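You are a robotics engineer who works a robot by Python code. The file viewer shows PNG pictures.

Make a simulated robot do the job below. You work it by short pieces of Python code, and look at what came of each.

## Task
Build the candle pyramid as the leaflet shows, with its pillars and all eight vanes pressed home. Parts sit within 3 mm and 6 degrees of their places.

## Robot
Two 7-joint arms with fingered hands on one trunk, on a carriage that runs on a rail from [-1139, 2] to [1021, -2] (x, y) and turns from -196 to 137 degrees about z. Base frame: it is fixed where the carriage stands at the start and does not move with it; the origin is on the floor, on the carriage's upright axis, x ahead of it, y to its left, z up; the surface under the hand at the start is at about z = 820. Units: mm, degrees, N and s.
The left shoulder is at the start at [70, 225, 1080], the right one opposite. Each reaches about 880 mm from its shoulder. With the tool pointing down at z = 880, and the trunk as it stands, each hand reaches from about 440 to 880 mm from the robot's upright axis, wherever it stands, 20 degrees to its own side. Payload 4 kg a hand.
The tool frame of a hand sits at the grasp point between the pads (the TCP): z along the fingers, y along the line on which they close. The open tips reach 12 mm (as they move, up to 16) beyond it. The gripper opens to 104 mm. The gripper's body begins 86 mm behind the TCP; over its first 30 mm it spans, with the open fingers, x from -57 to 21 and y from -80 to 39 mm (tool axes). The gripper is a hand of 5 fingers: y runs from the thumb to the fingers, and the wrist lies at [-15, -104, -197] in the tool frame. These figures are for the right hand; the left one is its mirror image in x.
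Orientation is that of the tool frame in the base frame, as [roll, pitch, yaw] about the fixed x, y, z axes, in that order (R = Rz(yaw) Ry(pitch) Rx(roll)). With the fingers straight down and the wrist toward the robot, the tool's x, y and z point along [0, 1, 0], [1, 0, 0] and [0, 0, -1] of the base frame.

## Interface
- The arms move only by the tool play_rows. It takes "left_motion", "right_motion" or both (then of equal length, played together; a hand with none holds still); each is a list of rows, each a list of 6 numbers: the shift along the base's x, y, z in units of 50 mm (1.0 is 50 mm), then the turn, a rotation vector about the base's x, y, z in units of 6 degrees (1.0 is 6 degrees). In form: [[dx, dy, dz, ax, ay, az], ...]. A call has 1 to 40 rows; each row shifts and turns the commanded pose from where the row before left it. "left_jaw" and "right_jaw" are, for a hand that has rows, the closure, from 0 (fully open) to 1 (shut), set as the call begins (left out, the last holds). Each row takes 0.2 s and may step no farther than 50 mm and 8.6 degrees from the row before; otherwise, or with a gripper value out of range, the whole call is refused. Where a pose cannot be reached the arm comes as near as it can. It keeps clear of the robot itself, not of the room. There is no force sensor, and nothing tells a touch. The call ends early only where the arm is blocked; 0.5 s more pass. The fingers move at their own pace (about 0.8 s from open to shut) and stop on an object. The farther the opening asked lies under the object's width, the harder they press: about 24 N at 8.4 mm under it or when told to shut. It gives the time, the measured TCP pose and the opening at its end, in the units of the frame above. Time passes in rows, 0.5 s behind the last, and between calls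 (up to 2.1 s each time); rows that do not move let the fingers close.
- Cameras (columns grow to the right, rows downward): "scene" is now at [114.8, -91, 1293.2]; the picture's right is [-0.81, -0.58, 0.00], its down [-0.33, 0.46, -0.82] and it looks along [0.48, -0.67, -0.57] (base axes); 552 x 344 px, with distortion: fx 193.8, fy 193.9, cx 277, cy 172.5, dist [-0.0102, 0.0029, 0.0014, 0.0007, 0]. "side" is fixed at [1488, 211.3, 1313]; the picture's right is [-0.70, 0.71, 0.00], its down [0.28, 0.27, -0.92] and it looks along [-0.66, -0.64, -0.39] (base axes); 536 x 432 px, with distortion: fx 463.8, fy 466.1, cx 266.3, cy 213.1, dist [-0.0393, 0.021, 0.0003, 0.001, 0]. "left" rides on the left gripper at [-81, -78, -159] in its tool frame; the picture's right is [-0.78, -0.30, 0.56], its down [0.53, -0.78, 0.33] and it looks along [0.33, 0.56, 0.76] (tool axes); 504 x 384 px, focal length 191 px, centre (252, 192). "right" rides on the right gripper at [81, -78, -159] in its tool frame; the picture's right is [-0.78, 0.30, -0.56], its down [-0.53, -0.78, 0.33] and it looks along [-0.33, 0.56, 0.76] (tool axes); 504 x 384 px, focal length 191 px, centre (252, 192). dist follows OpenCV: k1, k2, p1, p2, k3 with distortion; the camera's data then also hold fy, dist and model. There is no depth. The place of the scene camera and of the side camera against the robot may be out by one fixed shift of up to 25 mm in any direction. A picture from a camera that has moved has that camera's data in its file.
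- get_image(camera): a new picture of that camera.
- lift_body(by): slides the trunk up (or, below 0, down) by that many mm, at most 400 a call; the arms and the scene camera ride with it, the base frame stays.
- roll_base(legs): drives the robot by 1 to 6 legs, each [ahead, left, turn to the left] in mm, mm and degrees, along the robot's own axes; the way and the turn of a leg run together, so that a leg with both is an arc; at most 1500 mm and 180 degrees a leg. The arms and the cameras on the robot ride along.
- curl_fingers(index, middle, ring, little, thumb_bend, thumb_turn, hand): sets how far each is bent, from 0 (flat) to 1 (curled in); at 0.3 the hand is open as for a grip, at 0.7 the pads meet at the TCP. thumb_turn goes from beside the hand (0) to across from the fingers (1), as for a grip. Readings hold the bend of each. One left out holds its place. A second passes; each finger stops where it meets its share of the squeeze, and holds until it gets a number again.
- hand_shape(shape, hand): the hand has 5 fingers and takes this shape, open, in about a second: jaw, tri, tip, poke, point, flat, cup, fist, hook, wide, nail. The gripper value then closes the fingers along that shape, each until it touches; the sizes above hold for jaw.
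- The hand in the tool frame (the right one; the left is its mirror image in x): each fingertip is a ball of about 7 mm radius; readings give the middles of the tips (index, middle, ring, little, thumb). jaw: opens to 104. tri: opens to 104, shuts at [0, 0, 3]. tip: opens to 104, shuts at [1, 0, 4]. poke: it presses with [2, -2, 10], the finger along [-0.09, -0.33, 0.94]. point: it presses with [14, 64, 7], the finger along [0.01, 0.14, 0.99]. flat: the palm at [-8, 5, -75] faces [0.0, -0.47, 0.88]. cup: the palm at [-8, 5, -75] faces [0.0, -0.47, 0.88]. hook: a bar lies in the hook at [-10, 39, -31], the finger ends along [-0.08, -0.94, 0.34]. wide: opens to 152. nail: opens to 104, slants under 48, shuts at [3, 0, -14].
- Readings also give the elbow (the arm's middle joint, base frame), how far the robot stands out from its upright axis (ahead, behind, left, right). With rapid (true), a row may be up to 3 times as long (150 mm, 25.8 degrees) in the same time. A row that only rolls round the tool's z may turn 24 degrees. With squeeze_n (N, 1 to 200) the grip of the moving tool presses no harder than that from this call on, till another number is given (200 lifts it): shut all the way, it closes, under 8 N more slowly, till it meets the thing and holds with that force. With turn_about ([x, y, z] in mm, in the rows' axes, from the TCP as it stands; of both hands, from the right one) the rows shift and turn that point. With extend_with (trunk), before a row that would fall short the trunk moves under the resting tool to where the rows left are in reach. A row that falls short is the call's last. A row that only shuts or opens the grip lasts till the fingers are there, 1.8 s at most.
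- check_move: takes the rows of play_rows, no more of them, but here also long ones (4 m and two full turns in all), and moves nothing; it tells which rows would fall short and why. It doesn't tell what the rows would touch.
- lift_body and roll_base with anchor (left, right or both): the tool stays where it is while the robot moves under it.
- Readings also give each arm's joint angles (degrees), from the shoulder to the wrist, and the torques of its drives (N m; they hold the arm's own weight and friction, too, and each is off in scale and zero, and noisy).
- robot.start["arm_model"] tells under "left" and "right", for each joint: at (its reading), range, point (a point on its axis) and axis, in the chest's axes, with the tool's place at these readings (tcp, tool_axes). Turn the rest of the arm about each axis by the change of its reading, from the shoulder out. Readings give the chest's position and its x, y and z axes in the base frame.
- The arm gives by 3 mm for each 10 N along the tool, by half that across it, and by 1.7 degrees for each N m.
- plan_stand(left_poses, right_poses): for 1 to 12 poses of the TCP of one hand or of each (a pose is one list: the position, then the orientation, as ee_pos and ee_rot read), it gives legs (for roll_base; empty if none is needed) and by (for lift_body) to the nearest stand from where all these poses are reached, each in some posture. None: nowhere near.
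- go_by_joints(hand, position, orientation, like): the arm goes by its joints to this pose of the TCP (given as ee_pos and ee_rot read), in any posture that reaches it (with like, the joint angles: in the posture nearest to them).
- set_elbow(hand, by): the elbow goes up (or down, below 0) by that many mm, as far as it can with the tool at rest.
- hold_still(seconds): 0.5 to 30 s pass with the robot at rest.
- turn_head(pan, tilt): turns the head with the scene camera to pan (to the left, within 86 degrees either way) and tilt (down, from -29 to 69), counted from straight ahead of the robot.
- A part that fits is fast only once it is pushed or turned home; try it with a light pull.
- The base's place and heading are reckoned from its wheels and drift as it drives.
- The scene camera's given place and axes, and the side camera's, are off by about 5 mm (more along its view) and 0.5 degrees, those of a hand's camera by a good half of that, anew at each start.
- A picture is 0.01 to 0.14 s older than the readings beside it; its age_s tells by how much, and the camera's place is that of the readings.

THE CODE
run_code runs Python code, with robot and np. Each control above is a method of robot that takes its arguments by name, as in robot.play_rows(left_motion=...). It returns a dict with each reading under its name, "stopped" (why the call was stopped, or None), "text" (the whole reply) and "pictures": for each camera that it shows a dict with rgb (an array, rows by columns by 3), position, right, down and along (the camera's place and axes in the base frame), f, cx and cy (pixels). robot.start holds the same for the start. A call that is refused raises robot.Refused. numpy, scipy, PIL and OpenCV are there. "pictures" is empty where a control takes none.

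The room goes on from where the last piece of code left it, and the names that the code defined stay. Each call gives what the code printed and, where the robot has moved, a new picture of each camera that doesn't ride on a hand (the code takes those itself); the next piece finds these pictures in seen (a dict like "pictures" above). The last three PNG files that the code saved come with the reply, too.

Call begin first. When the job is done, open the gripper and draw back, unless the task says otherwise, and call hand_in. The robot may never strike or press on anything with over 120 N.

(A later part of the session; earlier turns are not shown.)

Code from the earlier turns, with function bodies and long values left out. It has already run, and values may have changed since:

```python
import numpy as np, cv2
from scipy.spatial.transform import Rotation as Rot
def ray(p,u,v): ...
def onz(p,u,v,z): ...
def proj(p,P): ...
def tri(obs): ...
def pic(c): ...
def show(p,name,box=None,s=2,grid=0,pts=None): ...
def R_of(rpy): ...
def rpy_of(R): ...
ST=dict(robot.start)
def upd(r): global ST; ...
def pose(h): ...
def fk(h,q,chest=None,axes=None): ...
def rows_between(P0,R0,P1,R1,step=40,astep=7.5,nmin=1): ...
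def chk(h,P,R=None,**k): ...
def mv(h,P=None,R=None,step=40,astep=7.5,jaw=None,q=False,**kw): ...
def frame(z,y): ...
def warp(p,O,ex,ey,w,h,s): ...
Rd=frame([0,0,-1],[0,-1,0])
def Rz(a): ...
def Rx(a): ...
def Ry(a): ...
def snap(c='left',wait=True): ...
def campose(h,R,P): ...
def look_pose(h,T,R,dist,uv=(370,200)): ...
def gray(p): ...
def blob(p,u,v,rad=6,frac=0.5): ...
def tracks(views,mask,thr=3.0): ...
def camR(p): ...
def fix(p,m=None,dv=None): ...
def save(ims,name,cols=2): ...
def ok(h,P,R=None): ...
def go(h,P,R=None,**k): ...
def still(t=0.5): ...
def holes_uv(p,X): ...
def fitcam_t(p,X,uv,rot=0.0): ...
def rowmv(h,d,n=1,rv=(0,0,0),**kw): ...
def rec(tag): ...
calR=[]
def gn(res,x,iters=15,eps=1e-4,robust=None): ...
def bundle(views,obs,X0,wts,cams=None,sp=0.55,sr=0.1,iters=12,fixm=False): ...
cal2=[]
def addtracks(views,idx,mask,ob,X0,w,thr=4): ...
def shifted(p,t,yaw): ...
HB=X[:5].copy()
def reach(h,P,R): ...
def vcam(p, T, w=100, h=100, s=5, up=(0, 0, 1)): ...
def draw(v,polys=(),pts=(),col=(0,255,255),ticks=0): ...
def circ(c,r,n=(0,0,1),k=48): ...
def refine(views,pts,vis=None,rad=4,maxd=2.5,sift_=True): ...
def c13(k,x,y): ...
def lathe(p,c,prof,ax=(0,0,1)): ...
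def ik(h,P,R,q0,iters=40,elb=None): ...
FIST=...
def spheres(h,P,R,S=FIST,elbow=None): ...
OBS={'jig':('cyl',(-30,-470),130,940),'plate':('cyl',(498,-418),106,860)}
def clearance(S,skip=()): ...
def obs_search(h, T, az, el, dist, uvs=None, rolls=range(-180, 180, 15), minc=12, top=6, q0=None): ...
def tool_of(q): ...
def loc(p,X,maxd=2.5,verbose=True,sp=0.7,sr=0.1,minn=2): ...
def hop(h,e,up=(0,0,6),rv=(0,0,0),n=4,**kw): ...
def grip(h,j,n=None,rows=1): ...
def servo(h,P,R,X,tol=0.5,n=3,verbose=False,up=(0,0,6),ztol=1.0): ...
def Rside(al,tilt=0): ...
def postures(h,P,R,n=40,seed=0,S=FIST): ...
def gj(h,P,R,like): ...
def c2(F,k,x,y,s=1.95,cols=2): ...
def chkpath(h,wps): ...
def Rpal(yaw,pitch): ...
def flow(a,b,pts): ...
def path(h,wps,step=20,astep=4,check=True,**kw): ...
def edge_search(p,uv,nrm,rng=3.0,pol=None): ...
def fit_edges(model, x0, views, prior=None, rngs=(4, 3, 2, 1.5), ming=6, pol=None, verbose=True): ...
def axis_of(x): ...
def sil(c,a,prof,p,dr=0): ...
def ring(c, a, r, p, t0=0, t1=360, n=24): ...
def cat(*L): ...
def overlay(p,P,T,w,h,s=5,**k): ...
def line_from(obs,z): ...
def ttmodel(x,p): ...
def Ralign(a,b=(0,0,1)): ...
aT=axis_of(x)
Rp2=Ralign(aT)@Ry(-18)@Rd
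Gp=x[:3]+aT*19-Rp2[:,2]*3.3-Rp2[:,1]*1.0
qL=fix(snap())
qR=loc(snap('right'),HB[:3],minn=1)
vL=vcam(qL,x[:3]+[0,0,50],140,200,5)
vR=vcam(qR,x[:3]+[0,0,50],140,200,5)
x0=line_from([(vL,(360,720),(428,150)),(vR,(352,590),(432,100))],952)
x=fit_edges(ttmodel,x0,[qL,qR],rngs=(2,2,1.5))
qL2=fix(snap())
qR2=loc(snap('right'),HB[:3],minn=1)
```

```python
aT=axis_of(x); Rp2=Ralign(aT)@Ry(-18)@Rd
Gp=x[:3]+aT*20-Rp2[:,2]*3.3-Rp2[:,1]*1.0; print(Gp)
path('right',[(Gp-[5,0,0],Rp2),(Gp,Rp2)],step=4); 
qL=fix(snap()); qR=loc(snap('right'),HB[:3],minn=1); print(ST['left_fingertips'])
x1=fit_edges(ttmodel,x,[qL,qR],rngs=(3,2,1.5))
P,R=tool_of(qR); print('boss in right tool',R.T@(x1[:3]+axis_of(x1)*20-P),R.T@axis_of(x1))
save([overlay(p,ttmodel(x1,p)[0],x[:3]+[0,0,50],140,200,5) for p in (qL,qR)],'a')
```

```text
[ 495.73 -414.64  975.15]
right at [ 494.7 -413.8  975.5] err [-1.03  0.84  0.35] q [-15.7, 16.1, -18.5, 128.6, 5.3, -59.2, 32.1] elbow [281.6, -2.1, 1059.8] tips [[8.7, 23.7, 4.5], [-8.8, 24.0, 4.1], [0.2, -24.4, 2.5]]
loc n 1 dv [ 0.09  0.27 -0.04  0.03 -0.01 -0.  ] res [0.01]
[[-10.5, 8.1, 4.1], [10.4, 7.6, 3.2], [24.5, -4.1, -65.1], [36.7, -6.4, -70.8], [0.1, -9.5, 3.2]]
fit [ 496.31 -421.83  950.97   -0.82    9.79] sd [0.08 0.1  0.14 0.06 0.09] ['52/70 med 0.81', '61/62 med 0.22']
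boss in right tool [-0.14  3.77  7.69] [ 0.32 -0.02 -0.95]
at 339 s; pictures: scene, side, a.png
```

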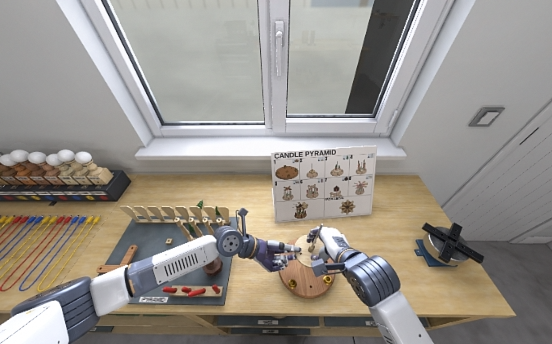

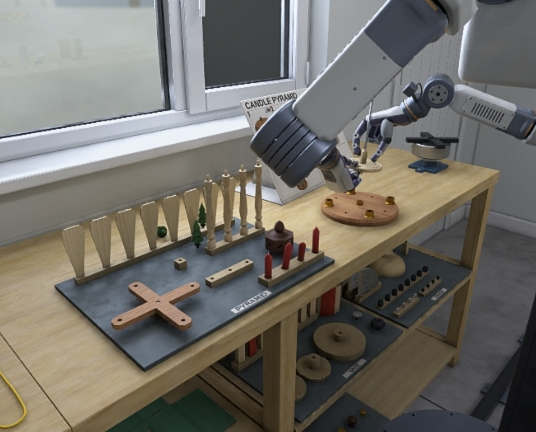

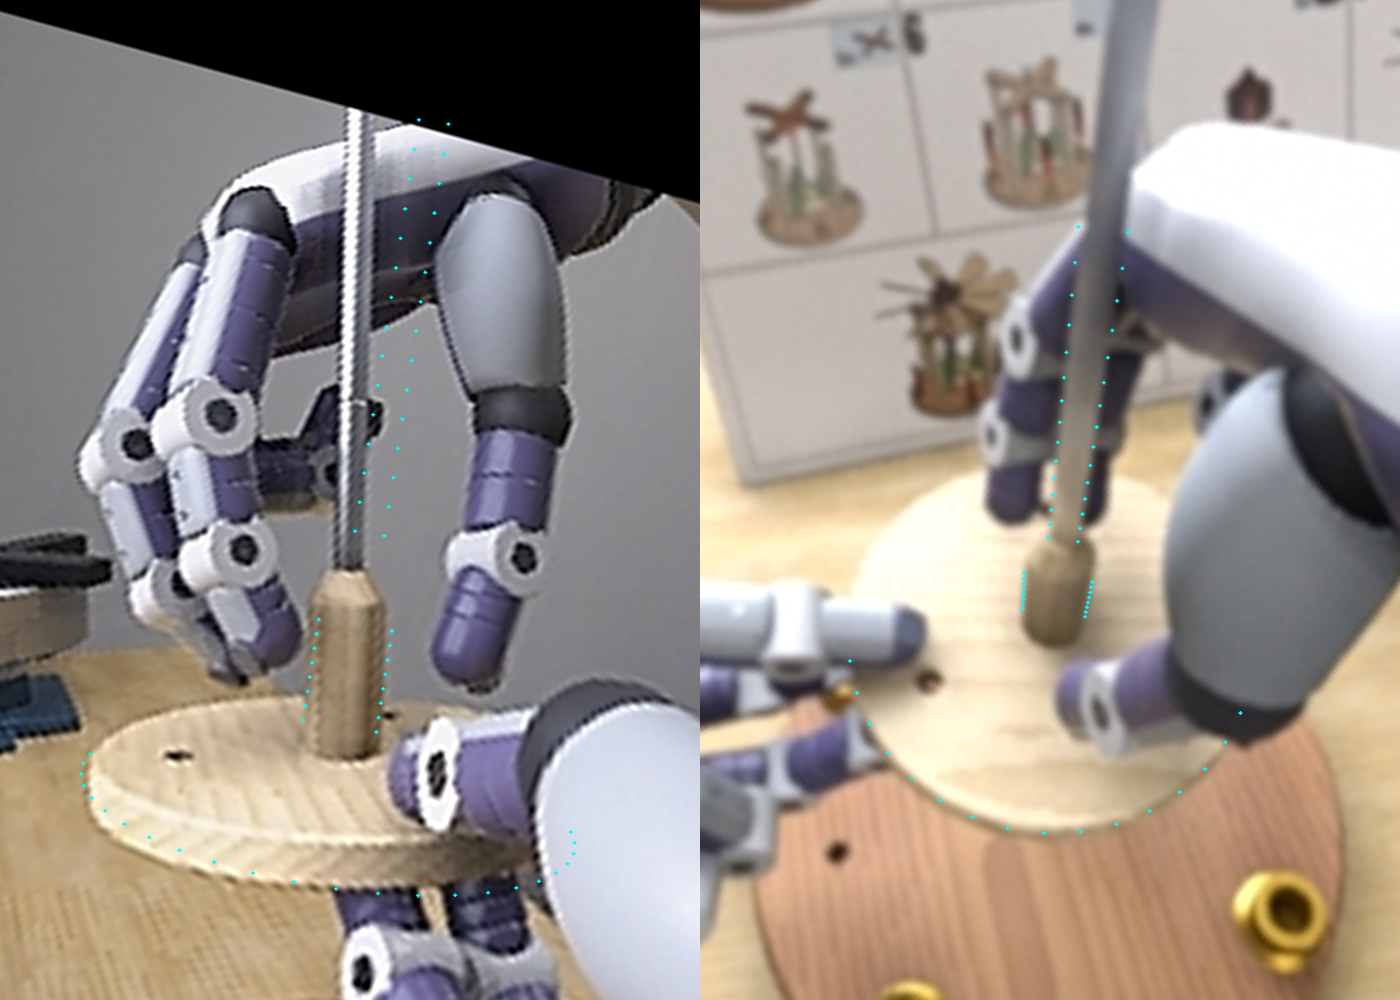

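```python
vL=vcam(qL,x[:3]+[0,0,50],140,200,5); vR=vcam(qR,x[:3]+[0,0,50],140,200,5)
x0=line_from([(vL,(344,720),(360,150)),(vR,(355,610),(430,50))],952); print(x0)
x=fit_edges(ttmodel,x0,[qL,qR],rngs=(2,2,1.5))
xm=x.copy(); xm[4]=2.5
aT=axis_of(xm); Rp2=Ralign(aT)@Ry(-18)@Rd
Gp=x[:3]+aT*19-Rp2[:,2]*3.3-Rp2[:,1]*1.0; print(Gp)
P,R=tool_of(qR); rowmv('right',Gp-P,n=3,rv=np.degrees(Rot.from_matrix(Rp2@R.T).as_rotvec()))
grip('right',0.93,200); still(); print(ST['right_fingertips'],ST['right_finger_gap'],ST['left_fingertips'])
qL=fix(snap()); qR=loc(snap('right'),HB[:3],minn=1)
save([overlay(p,ttmodel(x,p)[0],x[:3]+[0,0,50],140,200,5) for p in (qL,qR)],'a')
```

```text
[ 496.43 -420.17  952.     -2.99    2.91]
fit [ 496.51 -420.91  951.55   -2.75    3.36] sd [0.08 0.09 0.1  0.06 0.07] ['62/70 med 0.26', '60/62 med 0.35']
[ 494.43 -418.95  973.55]
gap 13.5 tips [[8.3, 13.5, 3.6], [-8.8, 12.9, 2.9], [-25.2, -7.3, -61.4], [-35.2, -6.7, -66.9], [0.0, -9.7, 1.0]]
[[8.3, 13.5, 3.6], [-8.8, 12.9, 2.9], [-24.5, -5.5, -63.9], [-36.6, -6.1, -68.8], [-0.2, -9.9, 1.2]] 12.5 [[-8.9, 8.3, 4.9], [8.5, 8.3, 3.2], [24.5, -4.1, -65.1], [36.7, -6.4, -70.8], [-0.9, -10.3, 3.1]]
loc n 1 dv [ 0.23  0.53 -0.03  0.05 -0.03 -0.  ] res [0.02]
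at 341 s; pictures: scene, side, a.png
```

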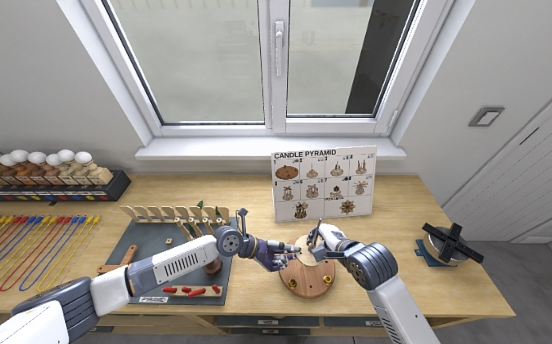

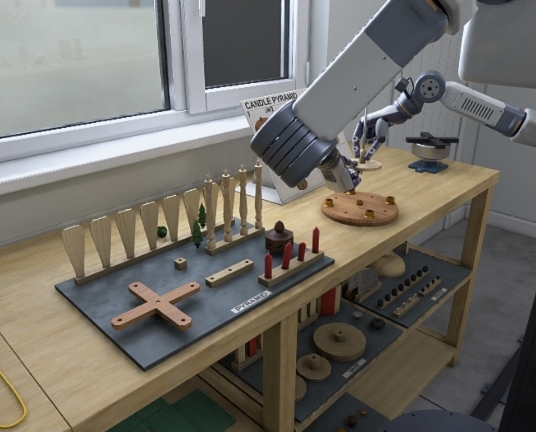

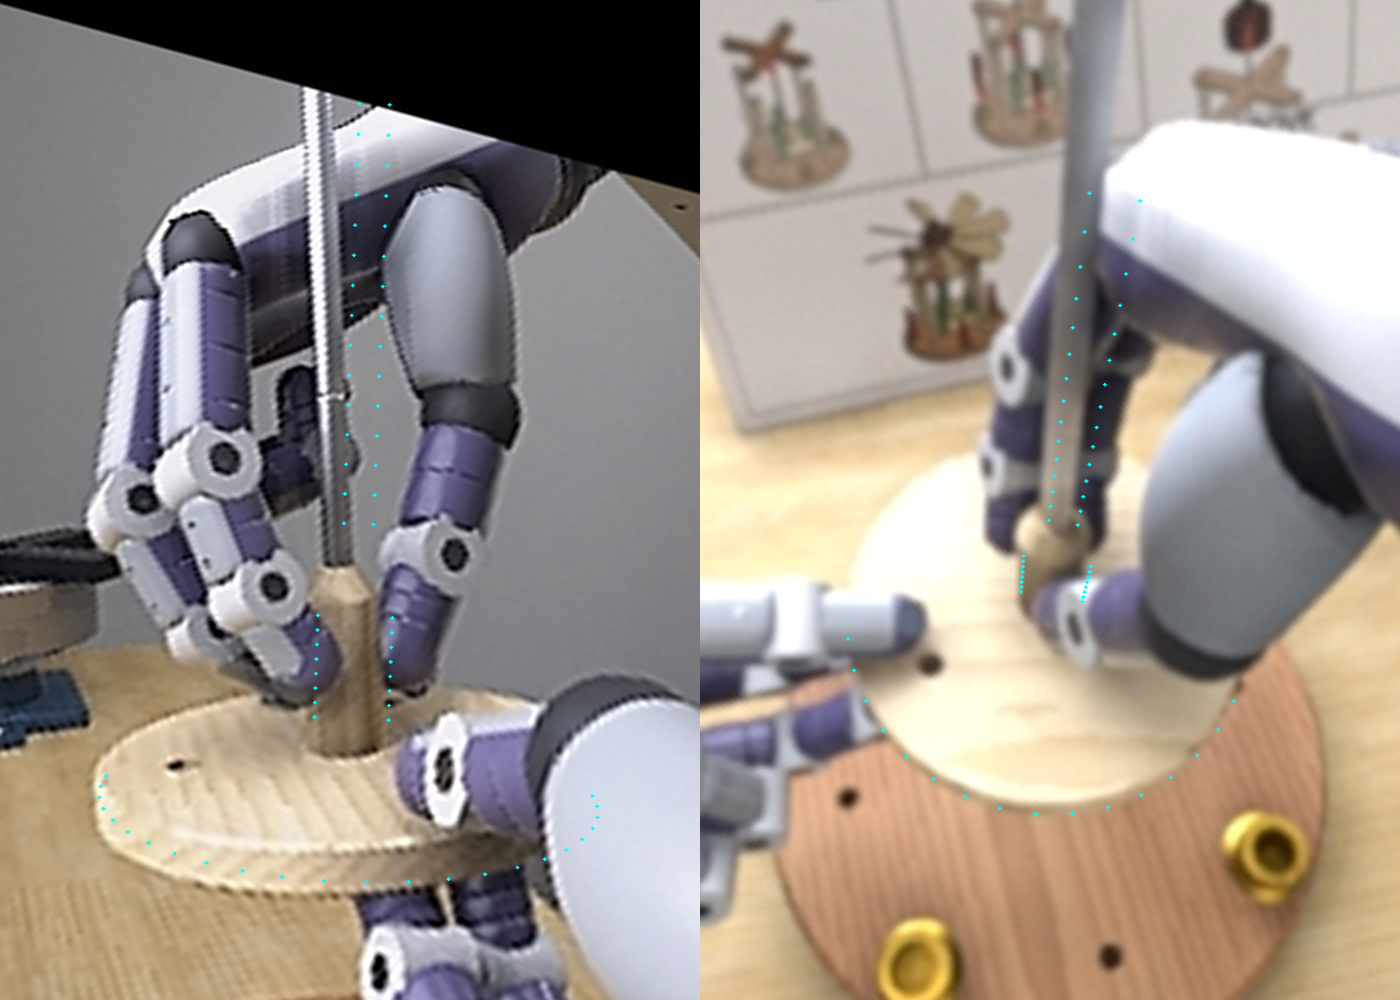

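```python
grip('left',0.78,200); L=[]
for t in (0.5,2,3,3):
    still(t); L.append((fix(snap()),loc(snap('right'),HB[:3],minn=1,verbose=False))); print([ST['right_fingertips'][i] for i in (0,1,4)],ST['right_finger_gap'])
save([overlay(p[0],ttmodel(x,p[0])[0],x[:3]+[0,0,50],120,200,4) for p in L]+[overlay(p[1],ttmodel(x,p[1])[0],x[:3]+[0,0,50],120,200,4) for p in L],'a',4)
```

```text
gap 21.7 tips [[-7.6, 18.7, 4.3], [7.7, 18.3, 5.0], [25.0, -7.5, -55.7], [36.2, -7.5, -62.4], [-0.1, -18.8, 2.7]]
[[8.9, 12.1, 3.1], [-8.8, 12.9, 2.9], [-0.5, -10.1, 1.8]] 13.0
[[8.9, 12.1, 3.1], [-10.0, 10.6, 2.6], [0.4, -10.8, 1.6]] 11.9
[[8.9, 12.1, 3.1], [-10.0, 10.6, 2.6], [-2.2, -10.9, 2.9]] 12.2
[[8.3, 11.7, 3.1], [-9.4, 11.5, 3.5], [-0.8, -11.8, 2.6]] 11.5
at 352 s; pictures: scene, side, a.png
```

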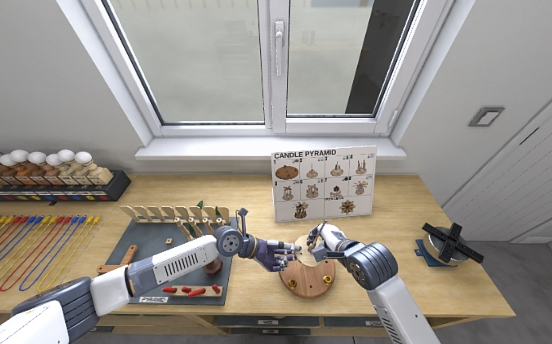

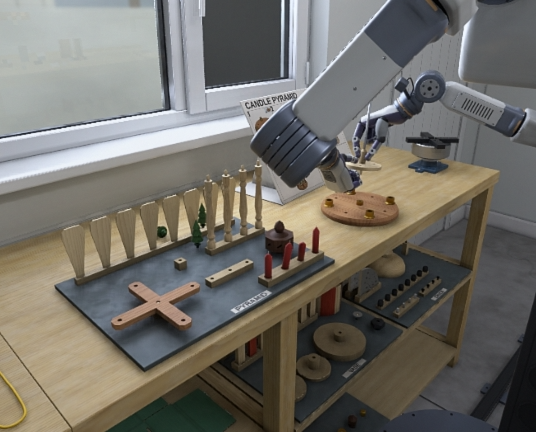

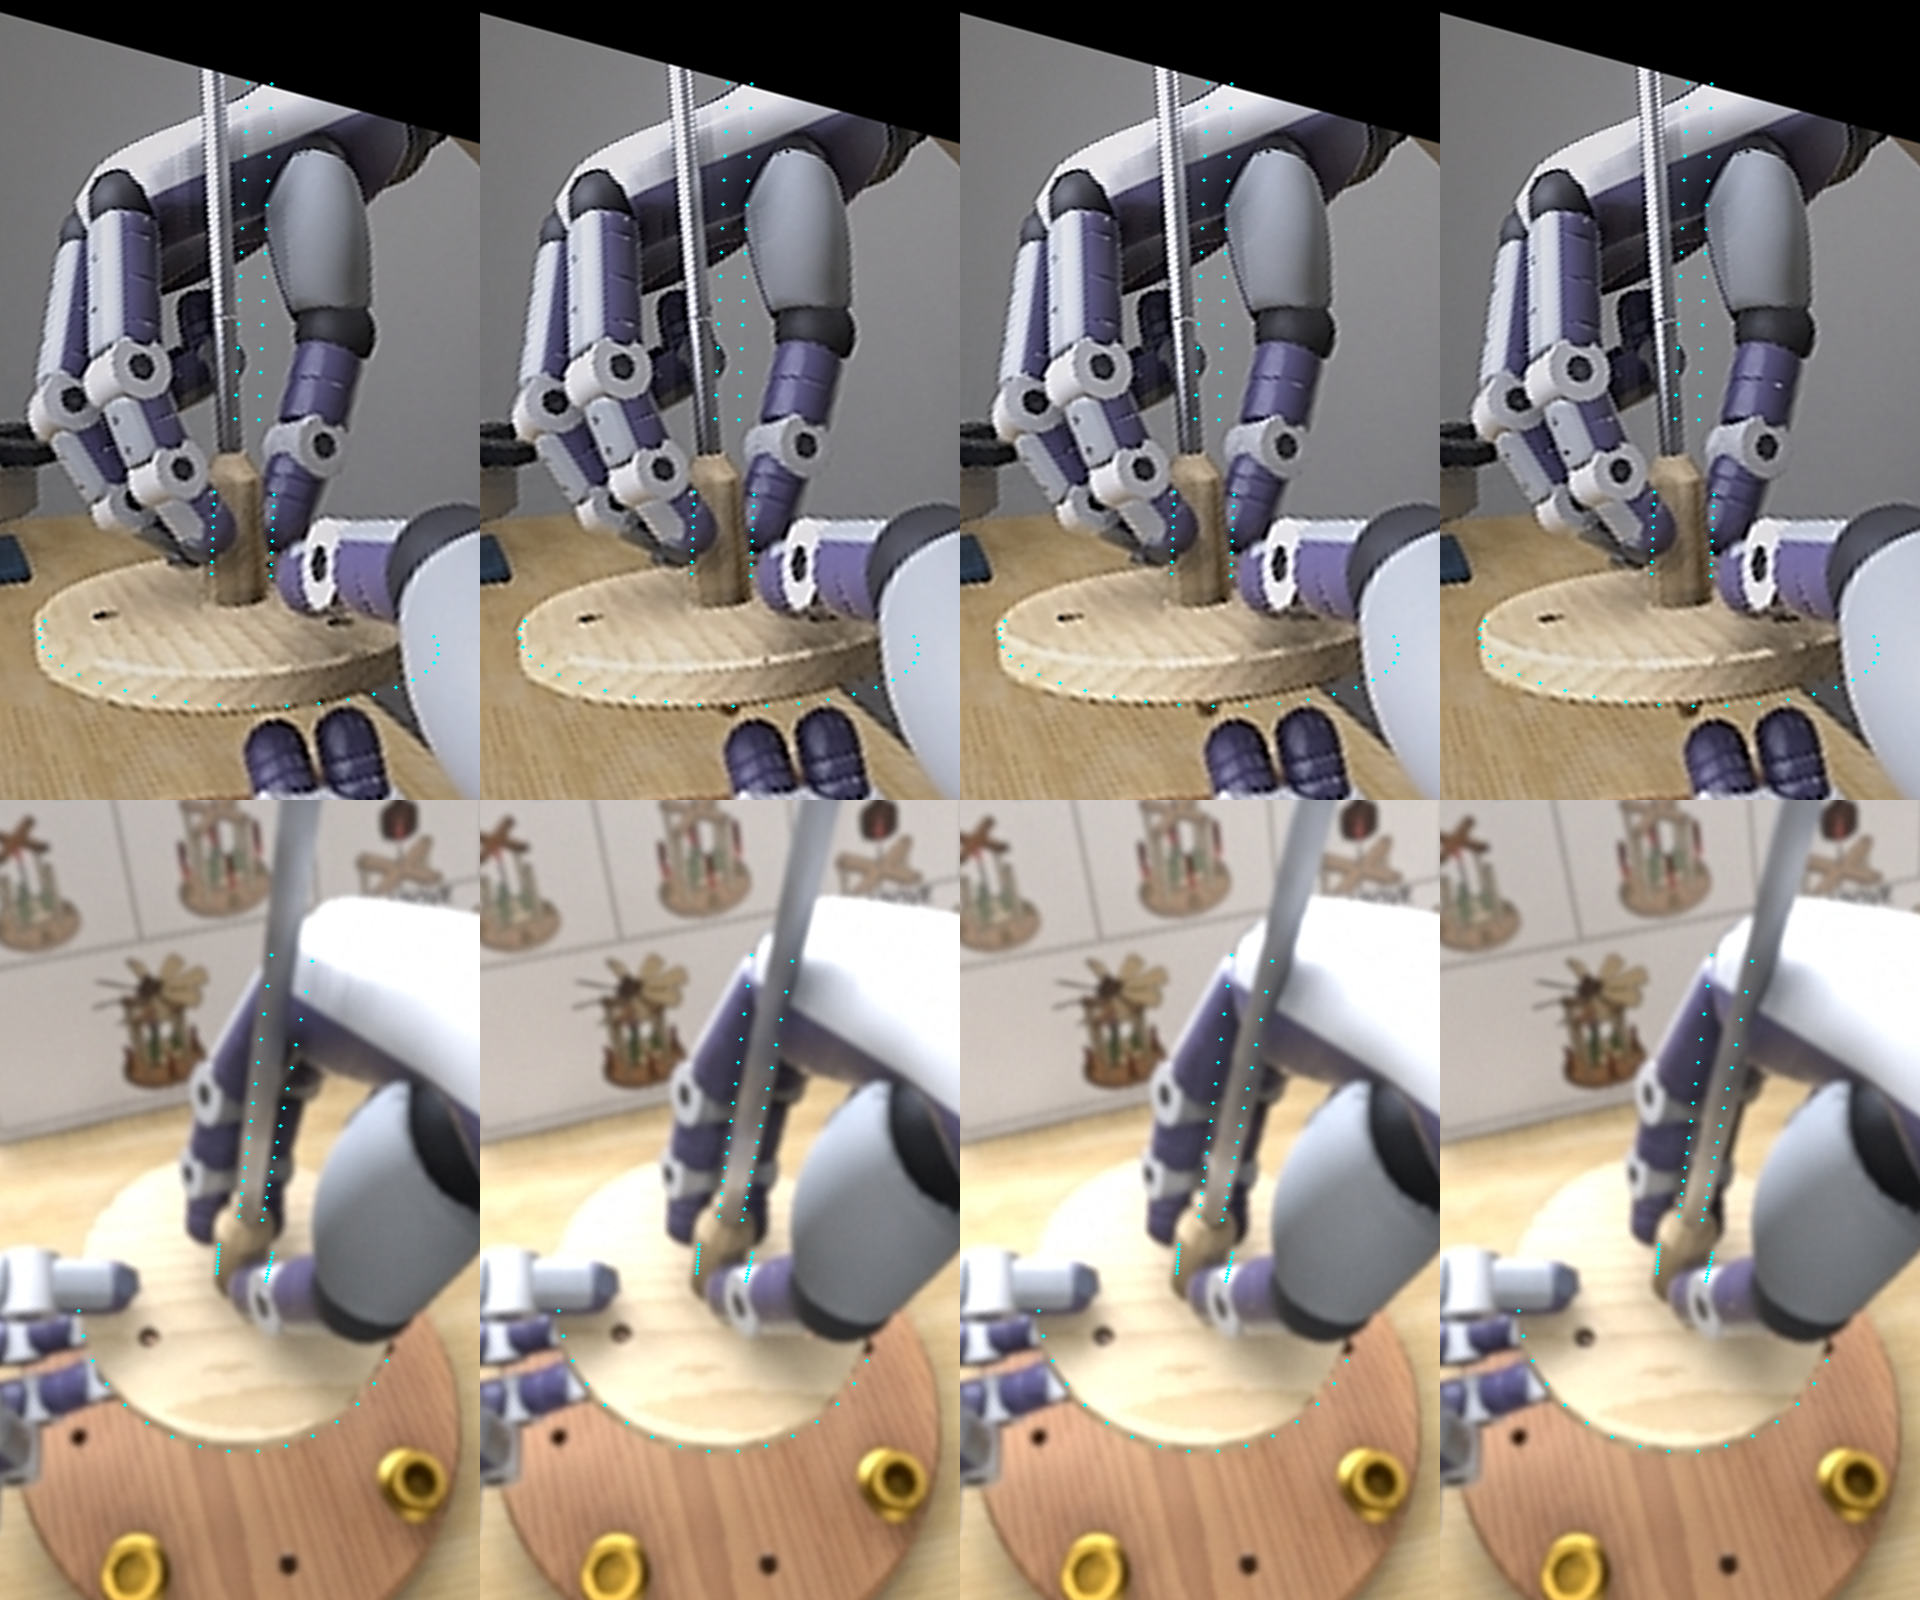

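```python
path('left',[([620,-418,950],Rpal(90,90)),([640,-420,990],Rpal(70,70))],step=15)
upd(robot.hand_shape(shape='fist',hand='left'))
path('left',[([680,-440,1010],Rpal(30,35)),([680,-480,1020],Rpal(-20,0))],step=30,astep=7)
OBS['tt']=('cyl',(498,-418),55,1150)
for az,d in ((0,190),(15,190),(30,190),(-15,190)):
    print(az); o=obs_search('left',[498,-418,858],az,13,d,top=3,minc=10)
```

```text
left at [ 639.7 -419.4  991.2] err [-0.3  0.6  1.2] q [46.1, 42.6, -71.5, 101.7, 86.3, -66.1, 117.8] elbow [1038.3, -261.0, 1202.4] tips [[-7.6, 18.7, 4.3], [7.7, 18.3, 5.0], [-0.1, -18.8, 2.7]]
left at [ 680.6 -478.6 1020.2] err [0.6 1.4 0.2] q [67.3, 42.4, -95.2, 119.6, 29.9, -64.9, 69.9] elbow [1036.3, -312.7, 1275.8] tips [[-6.2, -6.3, -57.8], [8.8, -6.2, -57.6], [-20.0, 18.0, -18.4]]
0
62 P [ 537. -291.  919.] q [ 43.  29. -92.  85. 127. -59. 142.] (42.2, 'tt', 2) (452, 270) roll 120 mg 30
57 P [ 534. -305.  953.] q [ 21.  27. -62.  85. 117. -71. 135.] (36.8, 'tt', 2) (452, 190) roll 120 mg 37
51 P [ 528. -300.  909.] q [ 42.  28. -91.  86. 123. -55. 147.] (31.2, 'plate', 0) (422, 270) roll 120 mg 25
15
62 P [ 502. -285.  919.] q [ 36.  30. -91.  93. 122. -40. 151.] (42.2, 'tt', 2) (452, 270) roll 120 mg 21
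57 P [ 503. -300.  953.] q [ 16.  30. -65.  94. -63.  49. -42.] (36.8, 'tt', 2) (452, 190) roll 120 mg 50
52 P [ 505. -280.  922.] q [ 15.  30. -67.  94. 106. -46. 131.] (31.7, 'candles', 6) (452, 190) roll 135 mg 41
30
65 P [ 474. -293.  956.] q [ -1.  24. -58.  96. 118. -29. 103.] (50.0, 'plate', 0) (422, 110) roll 135 mg 46
65 P [ 477. -279.  953.] q [  2.  26. -61.  96. 118. -31. 104.] (52.7, 'bench', 7) (452, 110) roll 135 mg 46
61 P [ 476. -260.  918.] q [  4.  27. -66.  93. 111. -27.  97.] (40.8, 'plate', 0) (452, 110) roll 150 mg 50
-15
48 P [ 578. -299.  885.] q [  50.   26. -101.   77.  123.  -66.  123.] (28.0, 'pillars', 6) (452, 270) roll 135 mg 41
45 P [ 558. -312.  909.] q [ 50.  24. -97.  75. 129. -71. 136.] (24.6, 'pillars', 9) (422, 270) roll 120 mg 35
38 P [ 568. -305.  919.] q [ 51.  24. -99.  74. 132. -75. 132.] (18.3, 'pillars', 9) (452, 270) roll 120 mg 32
at 360 s; pictures: scene, side
```

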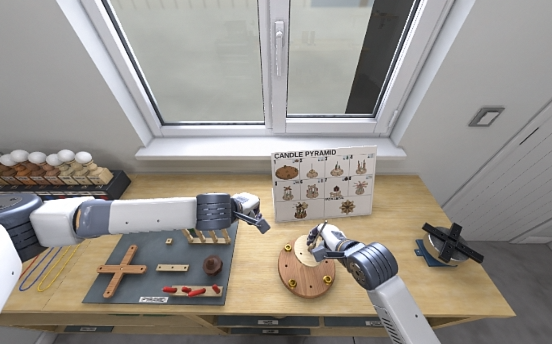

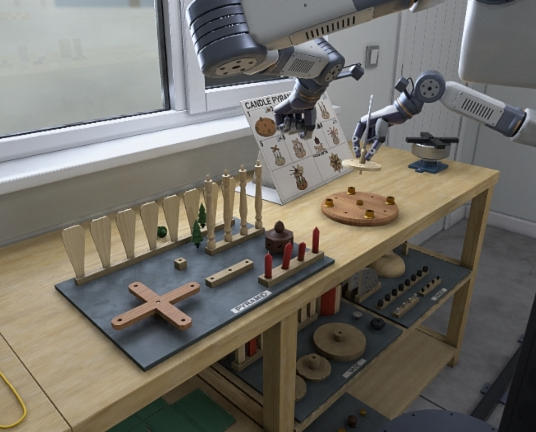

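```python
def interp(P0,R0,wps,step=25,astep=8):
    out=[]
    for P,R in wps:
        P=np.array(P,float); rv=Rot.from_matrix(R@R0.T).as_rotvec(); n=int(max(1,np.ceil(np.linalg.norm(P-P0)/step),np.ceil(np.degrees(np.linalg.norm(rv))/astep)))
        out+=[(P0+(P-P0)*t,Rot.from_rotvec(rv*t).as_matrix()@R0) for t in np.arange(1,n+1)/n]; P0,R0=P,R
    return out
def pathclear(h,wps,S=FIST,skip=(),start=None):
    P0,R0=pose(h) if start is None else start[:2]; q=np.array(ST[h+'_joint angles'] if start is None else start[2]); worst=(1e9,)
    for P,R in interp(P0,R0,wps):
        q1,pts=ik(h,P,R,q,20)
        c=clearance(spheres(h,P,R,S,elbow=None if q1 is None else pts[3]),skip)
        if q1 is not None: q=q1
        if c[0]<worst[0]: worst=c+(P.round(),)
    return worst
o=obs_search('left',[498,-418,858],0,13,190,top=1); Pol,Rol=o[0][1:3]; print(Rol,campose('left',Rol,Pol),Pol+Rol@[15,-104,-197])
W=[([680,-420,1020],Rpal(20,30)),([660,-350,1020],Rpal(70,70)),(Pol+[60,0,70],Rol),(Pol,Rol)]
print(pathclear('left',W),chkpath('left',W)[:200])
```

```text
62 P [ 537. -291.  919.] q [ 43.  29. -92.  85. 127. -59. 142.] (42.2, 'tt', 2) (452, 270) roll 120 mg 30
[[-0.02  0.16 -0.99]
 [ 0.49  0.87  0.13]
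 [ 0.87 -0.48 -0.1 ]] [ 683.13 -418.    900.74] [ 714.11 -398.73 1000.76]
(26.1, 'pillars', 7, array([ 618., -311.,  999.])) every row is in reach
left fingertips at the last pose, as now bent (base frame): [[592.0, -307.0, 922.0], [591.0, -301.0, 935.0], [595.0, -296.0, 951.0], [598.0, -291.0, 962.0], [558.0, -288.0, 894.0
at 360 s; pictures: scene, side
```

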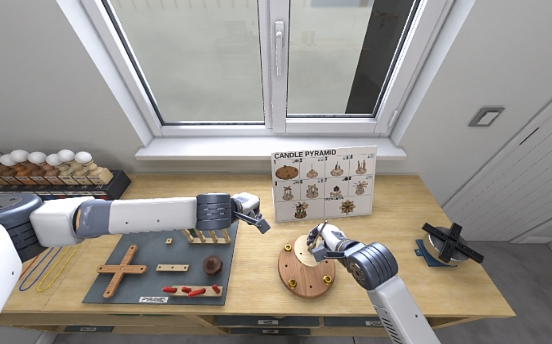

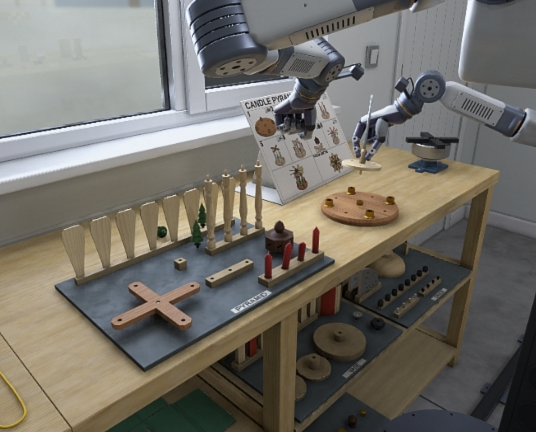

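```python
path('left',W,step=25,astep=6)
P,R=pose('right'); R2=Ry(6)@Rx(-1)@R
path('right',[([497,-418,925],R2)],step=8,astep=1.5); still()
qL=loc(snap(),HB,minn=1); qR=loc(snap('right'),HB[:4],minn=1)
vL=vcam(qL,[498,-418,900],140,180,5); vR=vcam(qR,[498,-418,900],200,180,5)
save([draw(vL,[np.array([HB[4],HB[4]+[0,0,200]])],HB,ticks=50),draw(vR,[],HB,ticks=50)],'a')
```

```text
left at [ 536.7 -291.9  919. ] err [ 0.11 -0.9   0.28] q [31.4, 27.7, -75.6, 84.9, 113.4, -68.2, 147.9] elbow [961.6, -233.7, 1116.3] tips [[-6.2, -6.3, -57.8], [8.8, -6.2, -57.6], [-20.0, 18.0, -18.4]]
right at [ 496.  -417.4  924.9] err [-1.   0.6 -0.1] q [-12.6, 14.5, -21.4, 120.5, 2.3, -61.2, 31.2] elbow [292.7, -18.7, 1052.1] tips [[9.1, 11.6, 3.3], [-9.4, 11.5, 3.5], [-0.9, -10.5, 1.7]]
loc n 3 dv [-1.83 -0.69  0.53  0.03  0.1  -0.09] res [0.11 0.05 0.07]
loc n 2 dv [ 0.04  0.61  0.04  0.05 -0.   -0.  ] res [0.02 0.01]
at 370 s; pictures: scene, side, a.png
```

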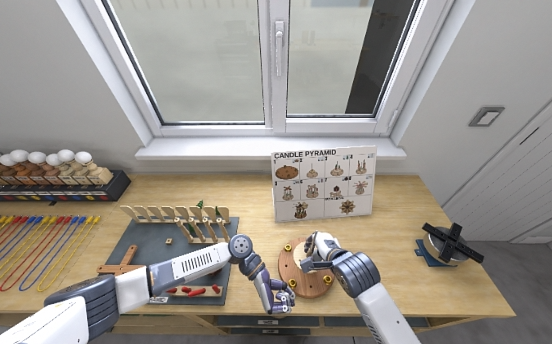

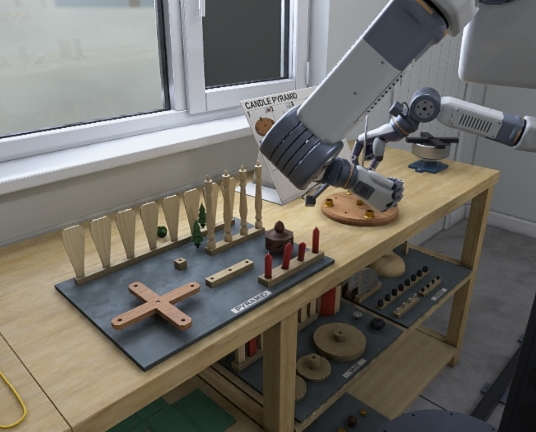

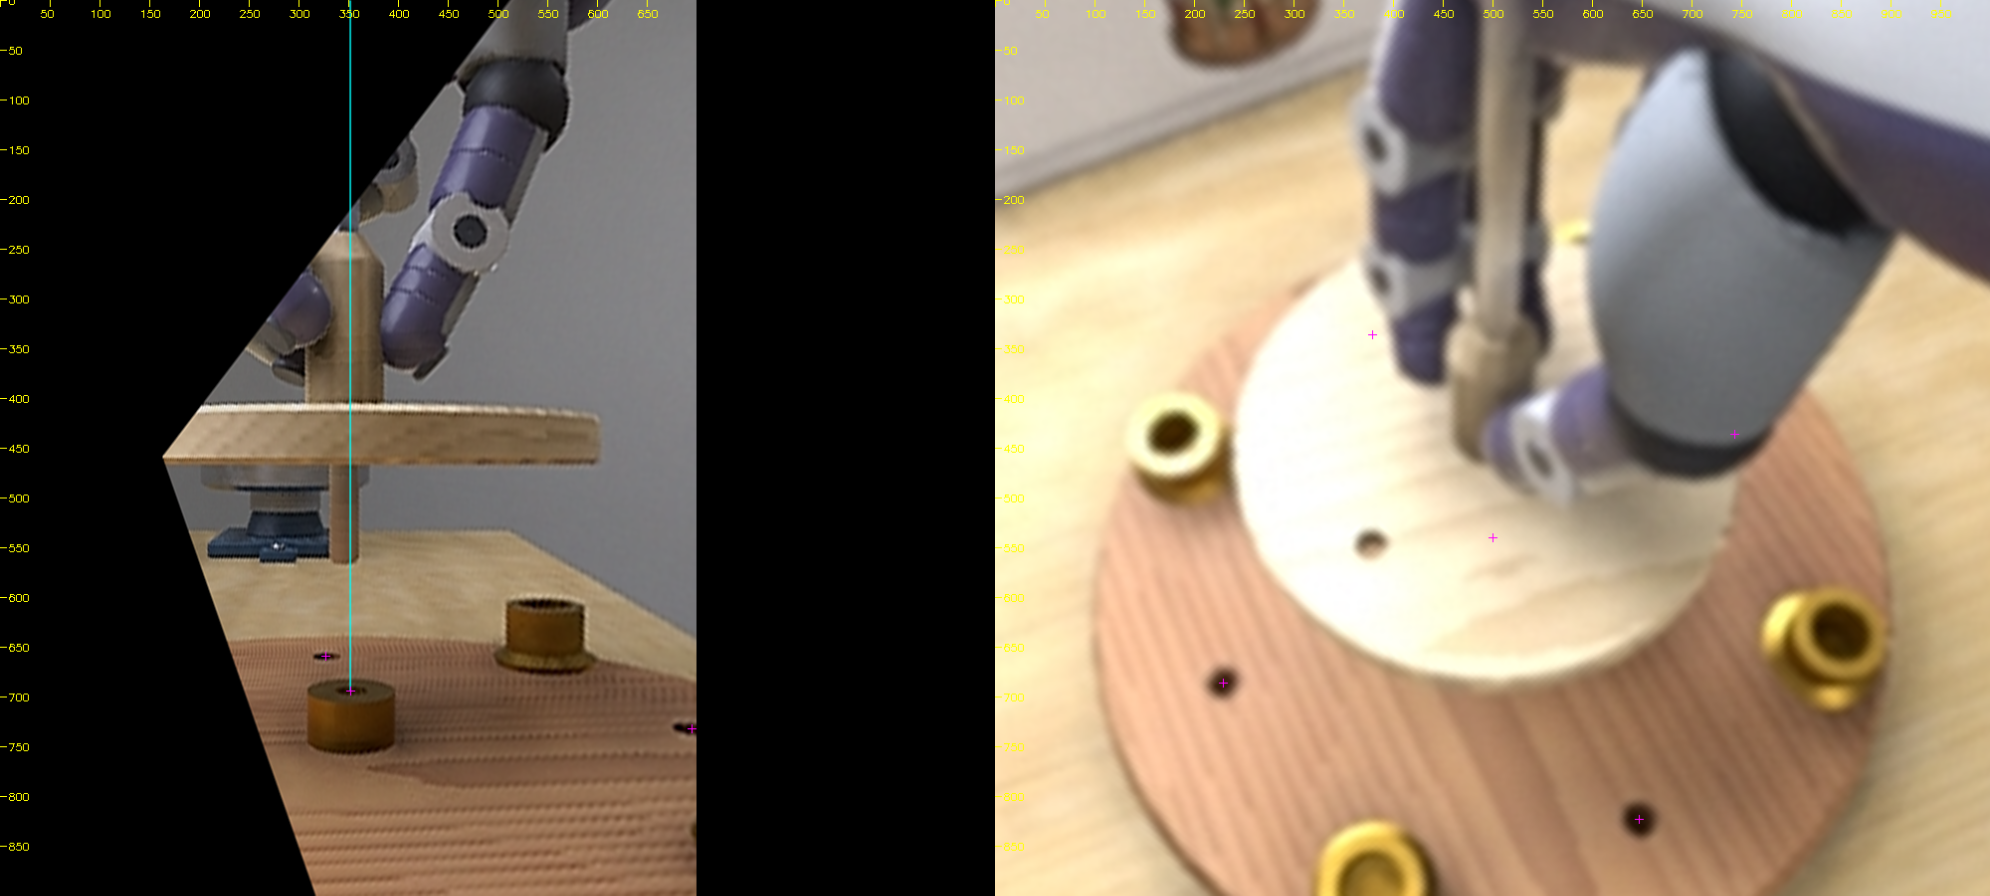

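```python
BV=[loc(p,HB,verbose=False,sp=3,sr=0.2) for p in cal2+calR[:4]]
BC=HB[:4].mean(0); ang0=np.mean([(np.degrees(np.arctan2(*(h-BC)[[1,0]]))%90) for h in HB[:4]]); print(BC,ang0)
Z=np.array([0,0,1.])
def cupc(k,r,z): a=np.radians(ang0+45+90*k); return np.array([BC[0]+r*np.cos(a),BC[1]+r*np.sin(a),z])
ims=[]
for p in BV[:3]+BV[5:8]:
    O=BC+[120,-120,0]
    im=warp(p,np.r_[O[:2],856.5],np.array([-1,0,0.]),np.array([0,1.,0]),240,240,2.7)
    v=dict(rgb=im)
    for k in range(4):
        c=cupc(k,88,856.5); u,w_=(O[0]-c[0])*2.7,(c[1]-O[1])*2.7
        for r in (7,10.5): cv2.circle(im,(int(u*16),int(w_*16)),int(r*2.7*16),(0,255,255),1,cv2.LINE_AA,4)
    ims.append(im)
save(ims,'a',3)
def cupm(x,p): return cat(*[ring(cupc(k,x[0],x[1]),Z,x[2],p,0,345,24) for k in range(4)])
xc=fit_edges(cupm,[88,856.5,7],BV[:5],rngs=(2,1.5,1))
def cupm2(x,p): return cat(*[ring(cupc(k,xc[0],xc[1]),Z,x[0],p,100,260,12) for k in range(4)])
fit_edges(cupm2,[10.5],BV[:5],rngs=(2,1.5,1))
def rimm(x,p): return ring(np.r_[x[:2],BC[2]-1],Z,x[2],p,0,355,72)
fit_edges(rimm,[*BC[:2],105],BV[:5],rngs=(3,2,1.5))
def holem(x,p): return cat(*[ring(h,Z,x[0],p,0,330,12) for h in HB[:4]])
fit_edges(holem,[3.2],BV[:5],rngs=(1.5,1))
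def holem(x,p): return ring(HB[4],Z,x[0],p,0,330,12)
fit_edges(holem,[3.2],BV[:5],rngs=(1.5,1));
```

```text
[ 498.24 -417.63  841.5 ] 5.418133006758897
fit [ 86.01 852.98   7.55] sd [0.04 0.1  0.02] ['92/96 med 0.61', '95/96 med 0.58', '95/96 med 0.57', '92/96 med 0.57', '91/96 med 0.63']
fit [8.52] sd [0.03] ['48/48 med 0.74', '48/48 med 0.74', '48/48 med 0.68', '48/48 med 0.74', '46/48 med 0.59']
fit [ 497.88 -416.18  103.91] sd [0.05 0.05 0.04] ['48/72 med 0.69', '59/72 med 0.96', '59/72 med 0.92', '49/72 med 0.68', '43/72 med 0.85']
fit [3.89] sd [0.02] ['48/48 med 0.12', '48/48 med 0.06', '48/48 med 0.06', '48/48 med 0.07', '48/48 med 0.09']
fit [2.96] sd [0.04] ['12/12 med 0.06', '12/12 med 0.11', '12/12 med 0.04', '12/12 med 0.08', '12/12 med 0.10']
at 370 s; pictures: a.png
```

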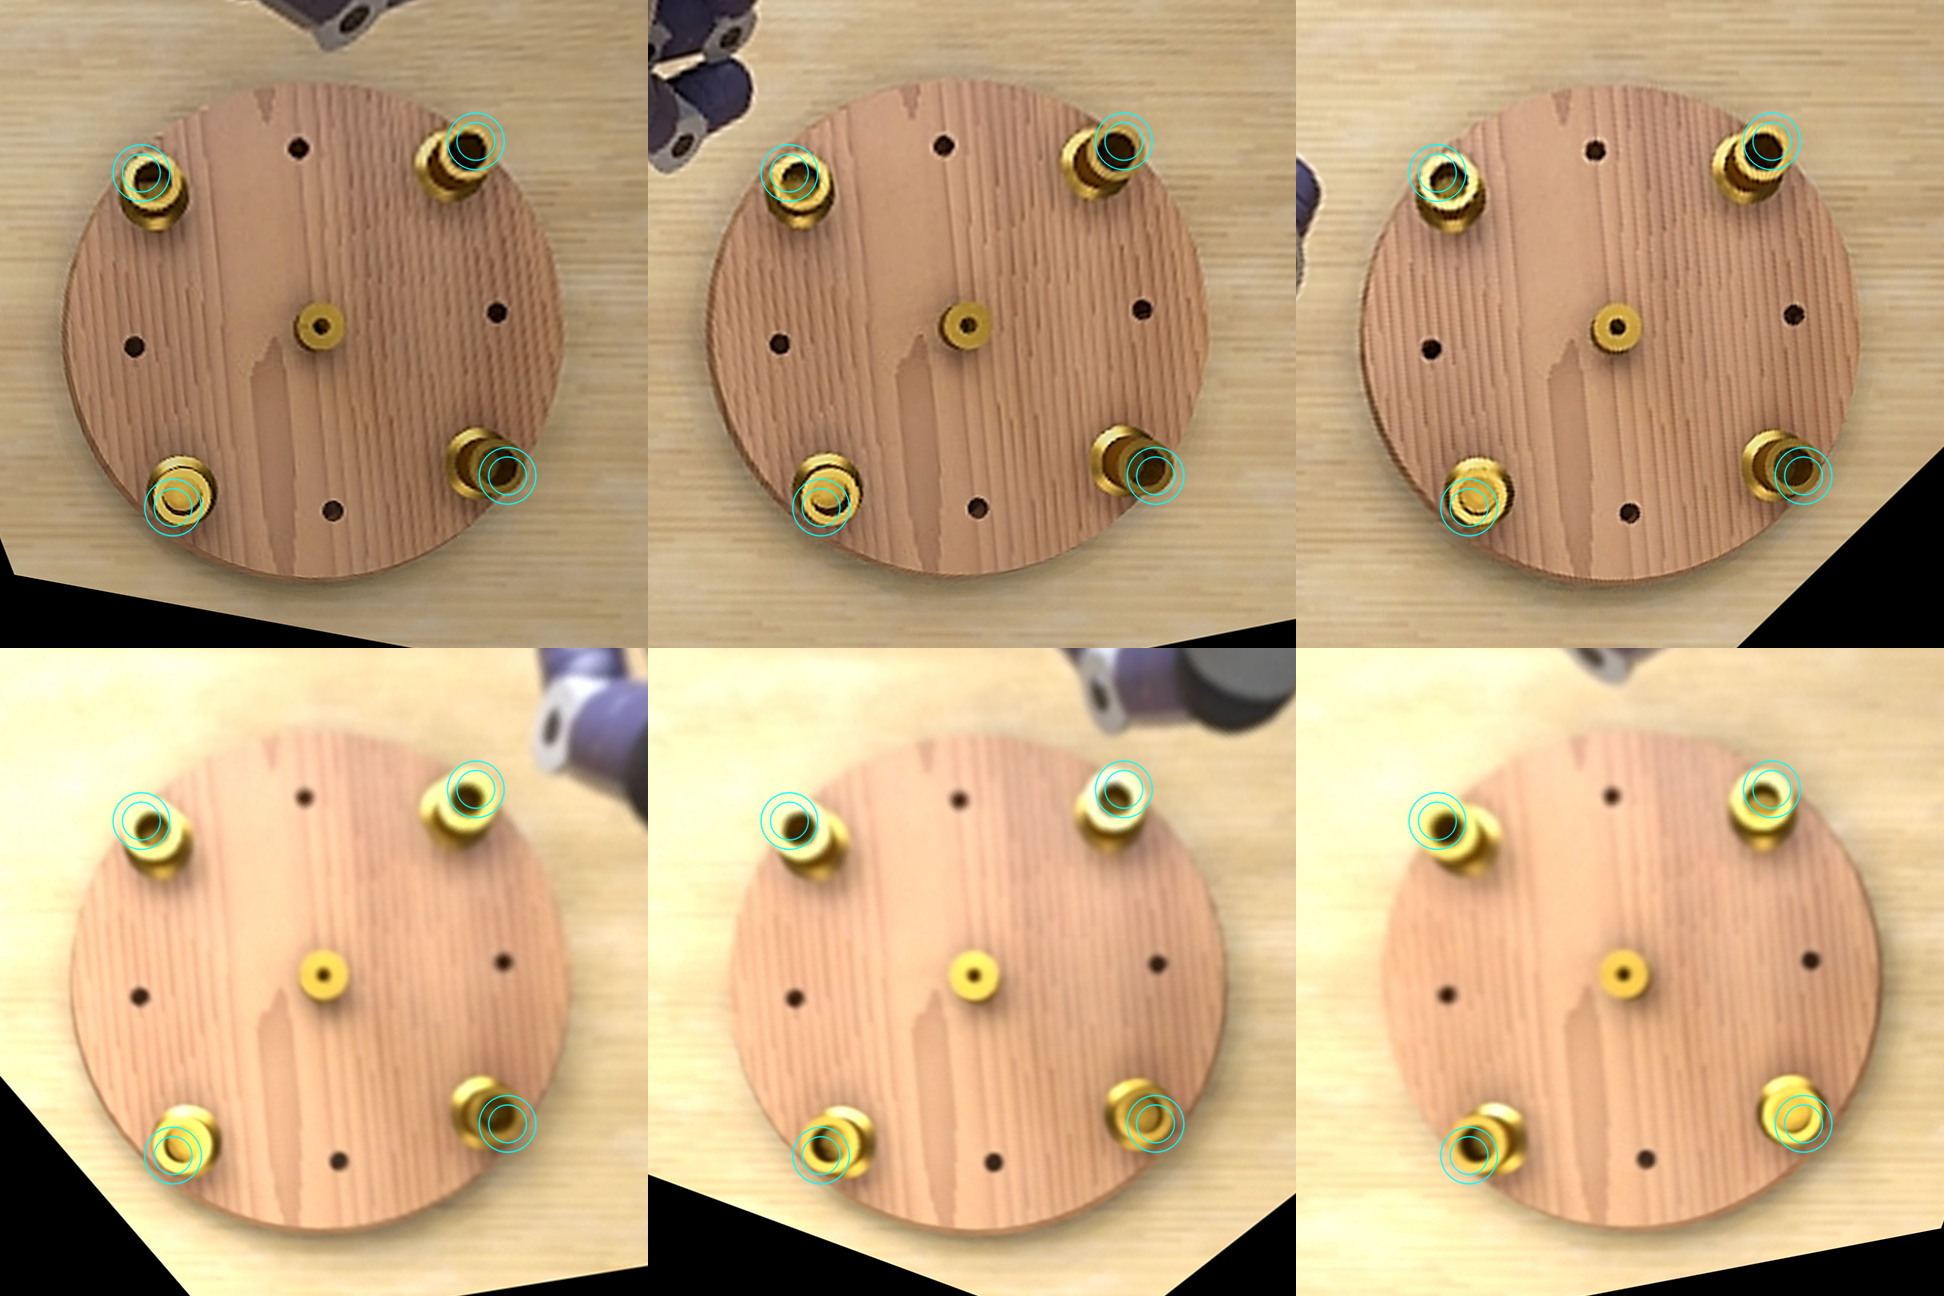

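```python
xc=fit_edges(cupm,[84,857.5,6.8],BV[:5],rngs=(1.5,1.5,1),pol=(1,1,0.3))
ro=fit_edges(cupm2,[10.5],BV[:5],rngs=(1.5,1.5,1))
xr=fit_edges(rimm,[*BC[:2],98],BV[:5],rngs=(3,2,1.5))
def brm(x,p): return ring(HB[4],Z,x[0],p,100,260,12)
fit_edges(brm,[9],BV[:5],rngs=(1.5,1))
def ttm(x,p):
    a=axis_of(x); c=x[:3]
    if p['cam']=='right': return cat(sil(c,a,[(z,3) for z in range(45,125,5)],p),ring(c-9.3*a,a,50,p,-45,45,14),ring(c-0.5*a,a,50,p,-130,-70,10))
    return cat(sil(c,a,[(z,2.9) for z in np.arange(-29,-12,1.5)]+[(z,7.7) for z in (2,4,6,26,28)],p),ring(c-10*a,a,49.5,p,-25,60,14))
x=fit_edges(ttm,[497,-418.7,901.5,0,0],[qL,qR],rngs=(3,2,1.5,1.2))
def basem(p):
    return cat(*[ring(cupc(k,xc[0],xc[1]),Z,xc[2],p,0,345,16) for k in range(4)],ring(np.r_[BC[:2],BC[2]-1],Z,xr[2],p,0,355,72))
save([overlay(p,np.r_[ttm(x,p)[0],basem(p)[0],HB],[498,-418,900],200,180,5) for p in (qL,qR)],'a')
```

```text
fit [ 82.51 857.51   7.13] sd [0.03 0.06 0.01] ['96/96 med 0.10', '96/96 med 0.08', '96/96 med 0.14', '96/96 med 0.14', '96/96 med 0.11']
fit [10.45] sd [0.02] ['48/48 med 0.09', '48/48 med 0.10', '48/48 med 0.12', '48/48 med 0.15', '48/48 med 0.13']
fit [ 498.16 -417.93   97.83] sd [0.03 0.03 0.02] ['71/72 med 0.19', '71/72 med 0.25', '72/72 med 0.19', '71/72 med 0.19', '67/72 med 0.30']
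fit [8.99] sd [0.05] ['12/12 med 0.11', '12/12 med 0.23', '12/12 med 0.10', '12/12 med 0.05', '12/12 med 0.18']
fit [ 498.42 -418.88  900.85   -1.36    0.22] sd [0.14 0.04 0.14 0.11 0.13] ['25/48 med 0.17', '54/56 med 0.59']
at 370 s; pictures: a.png
```

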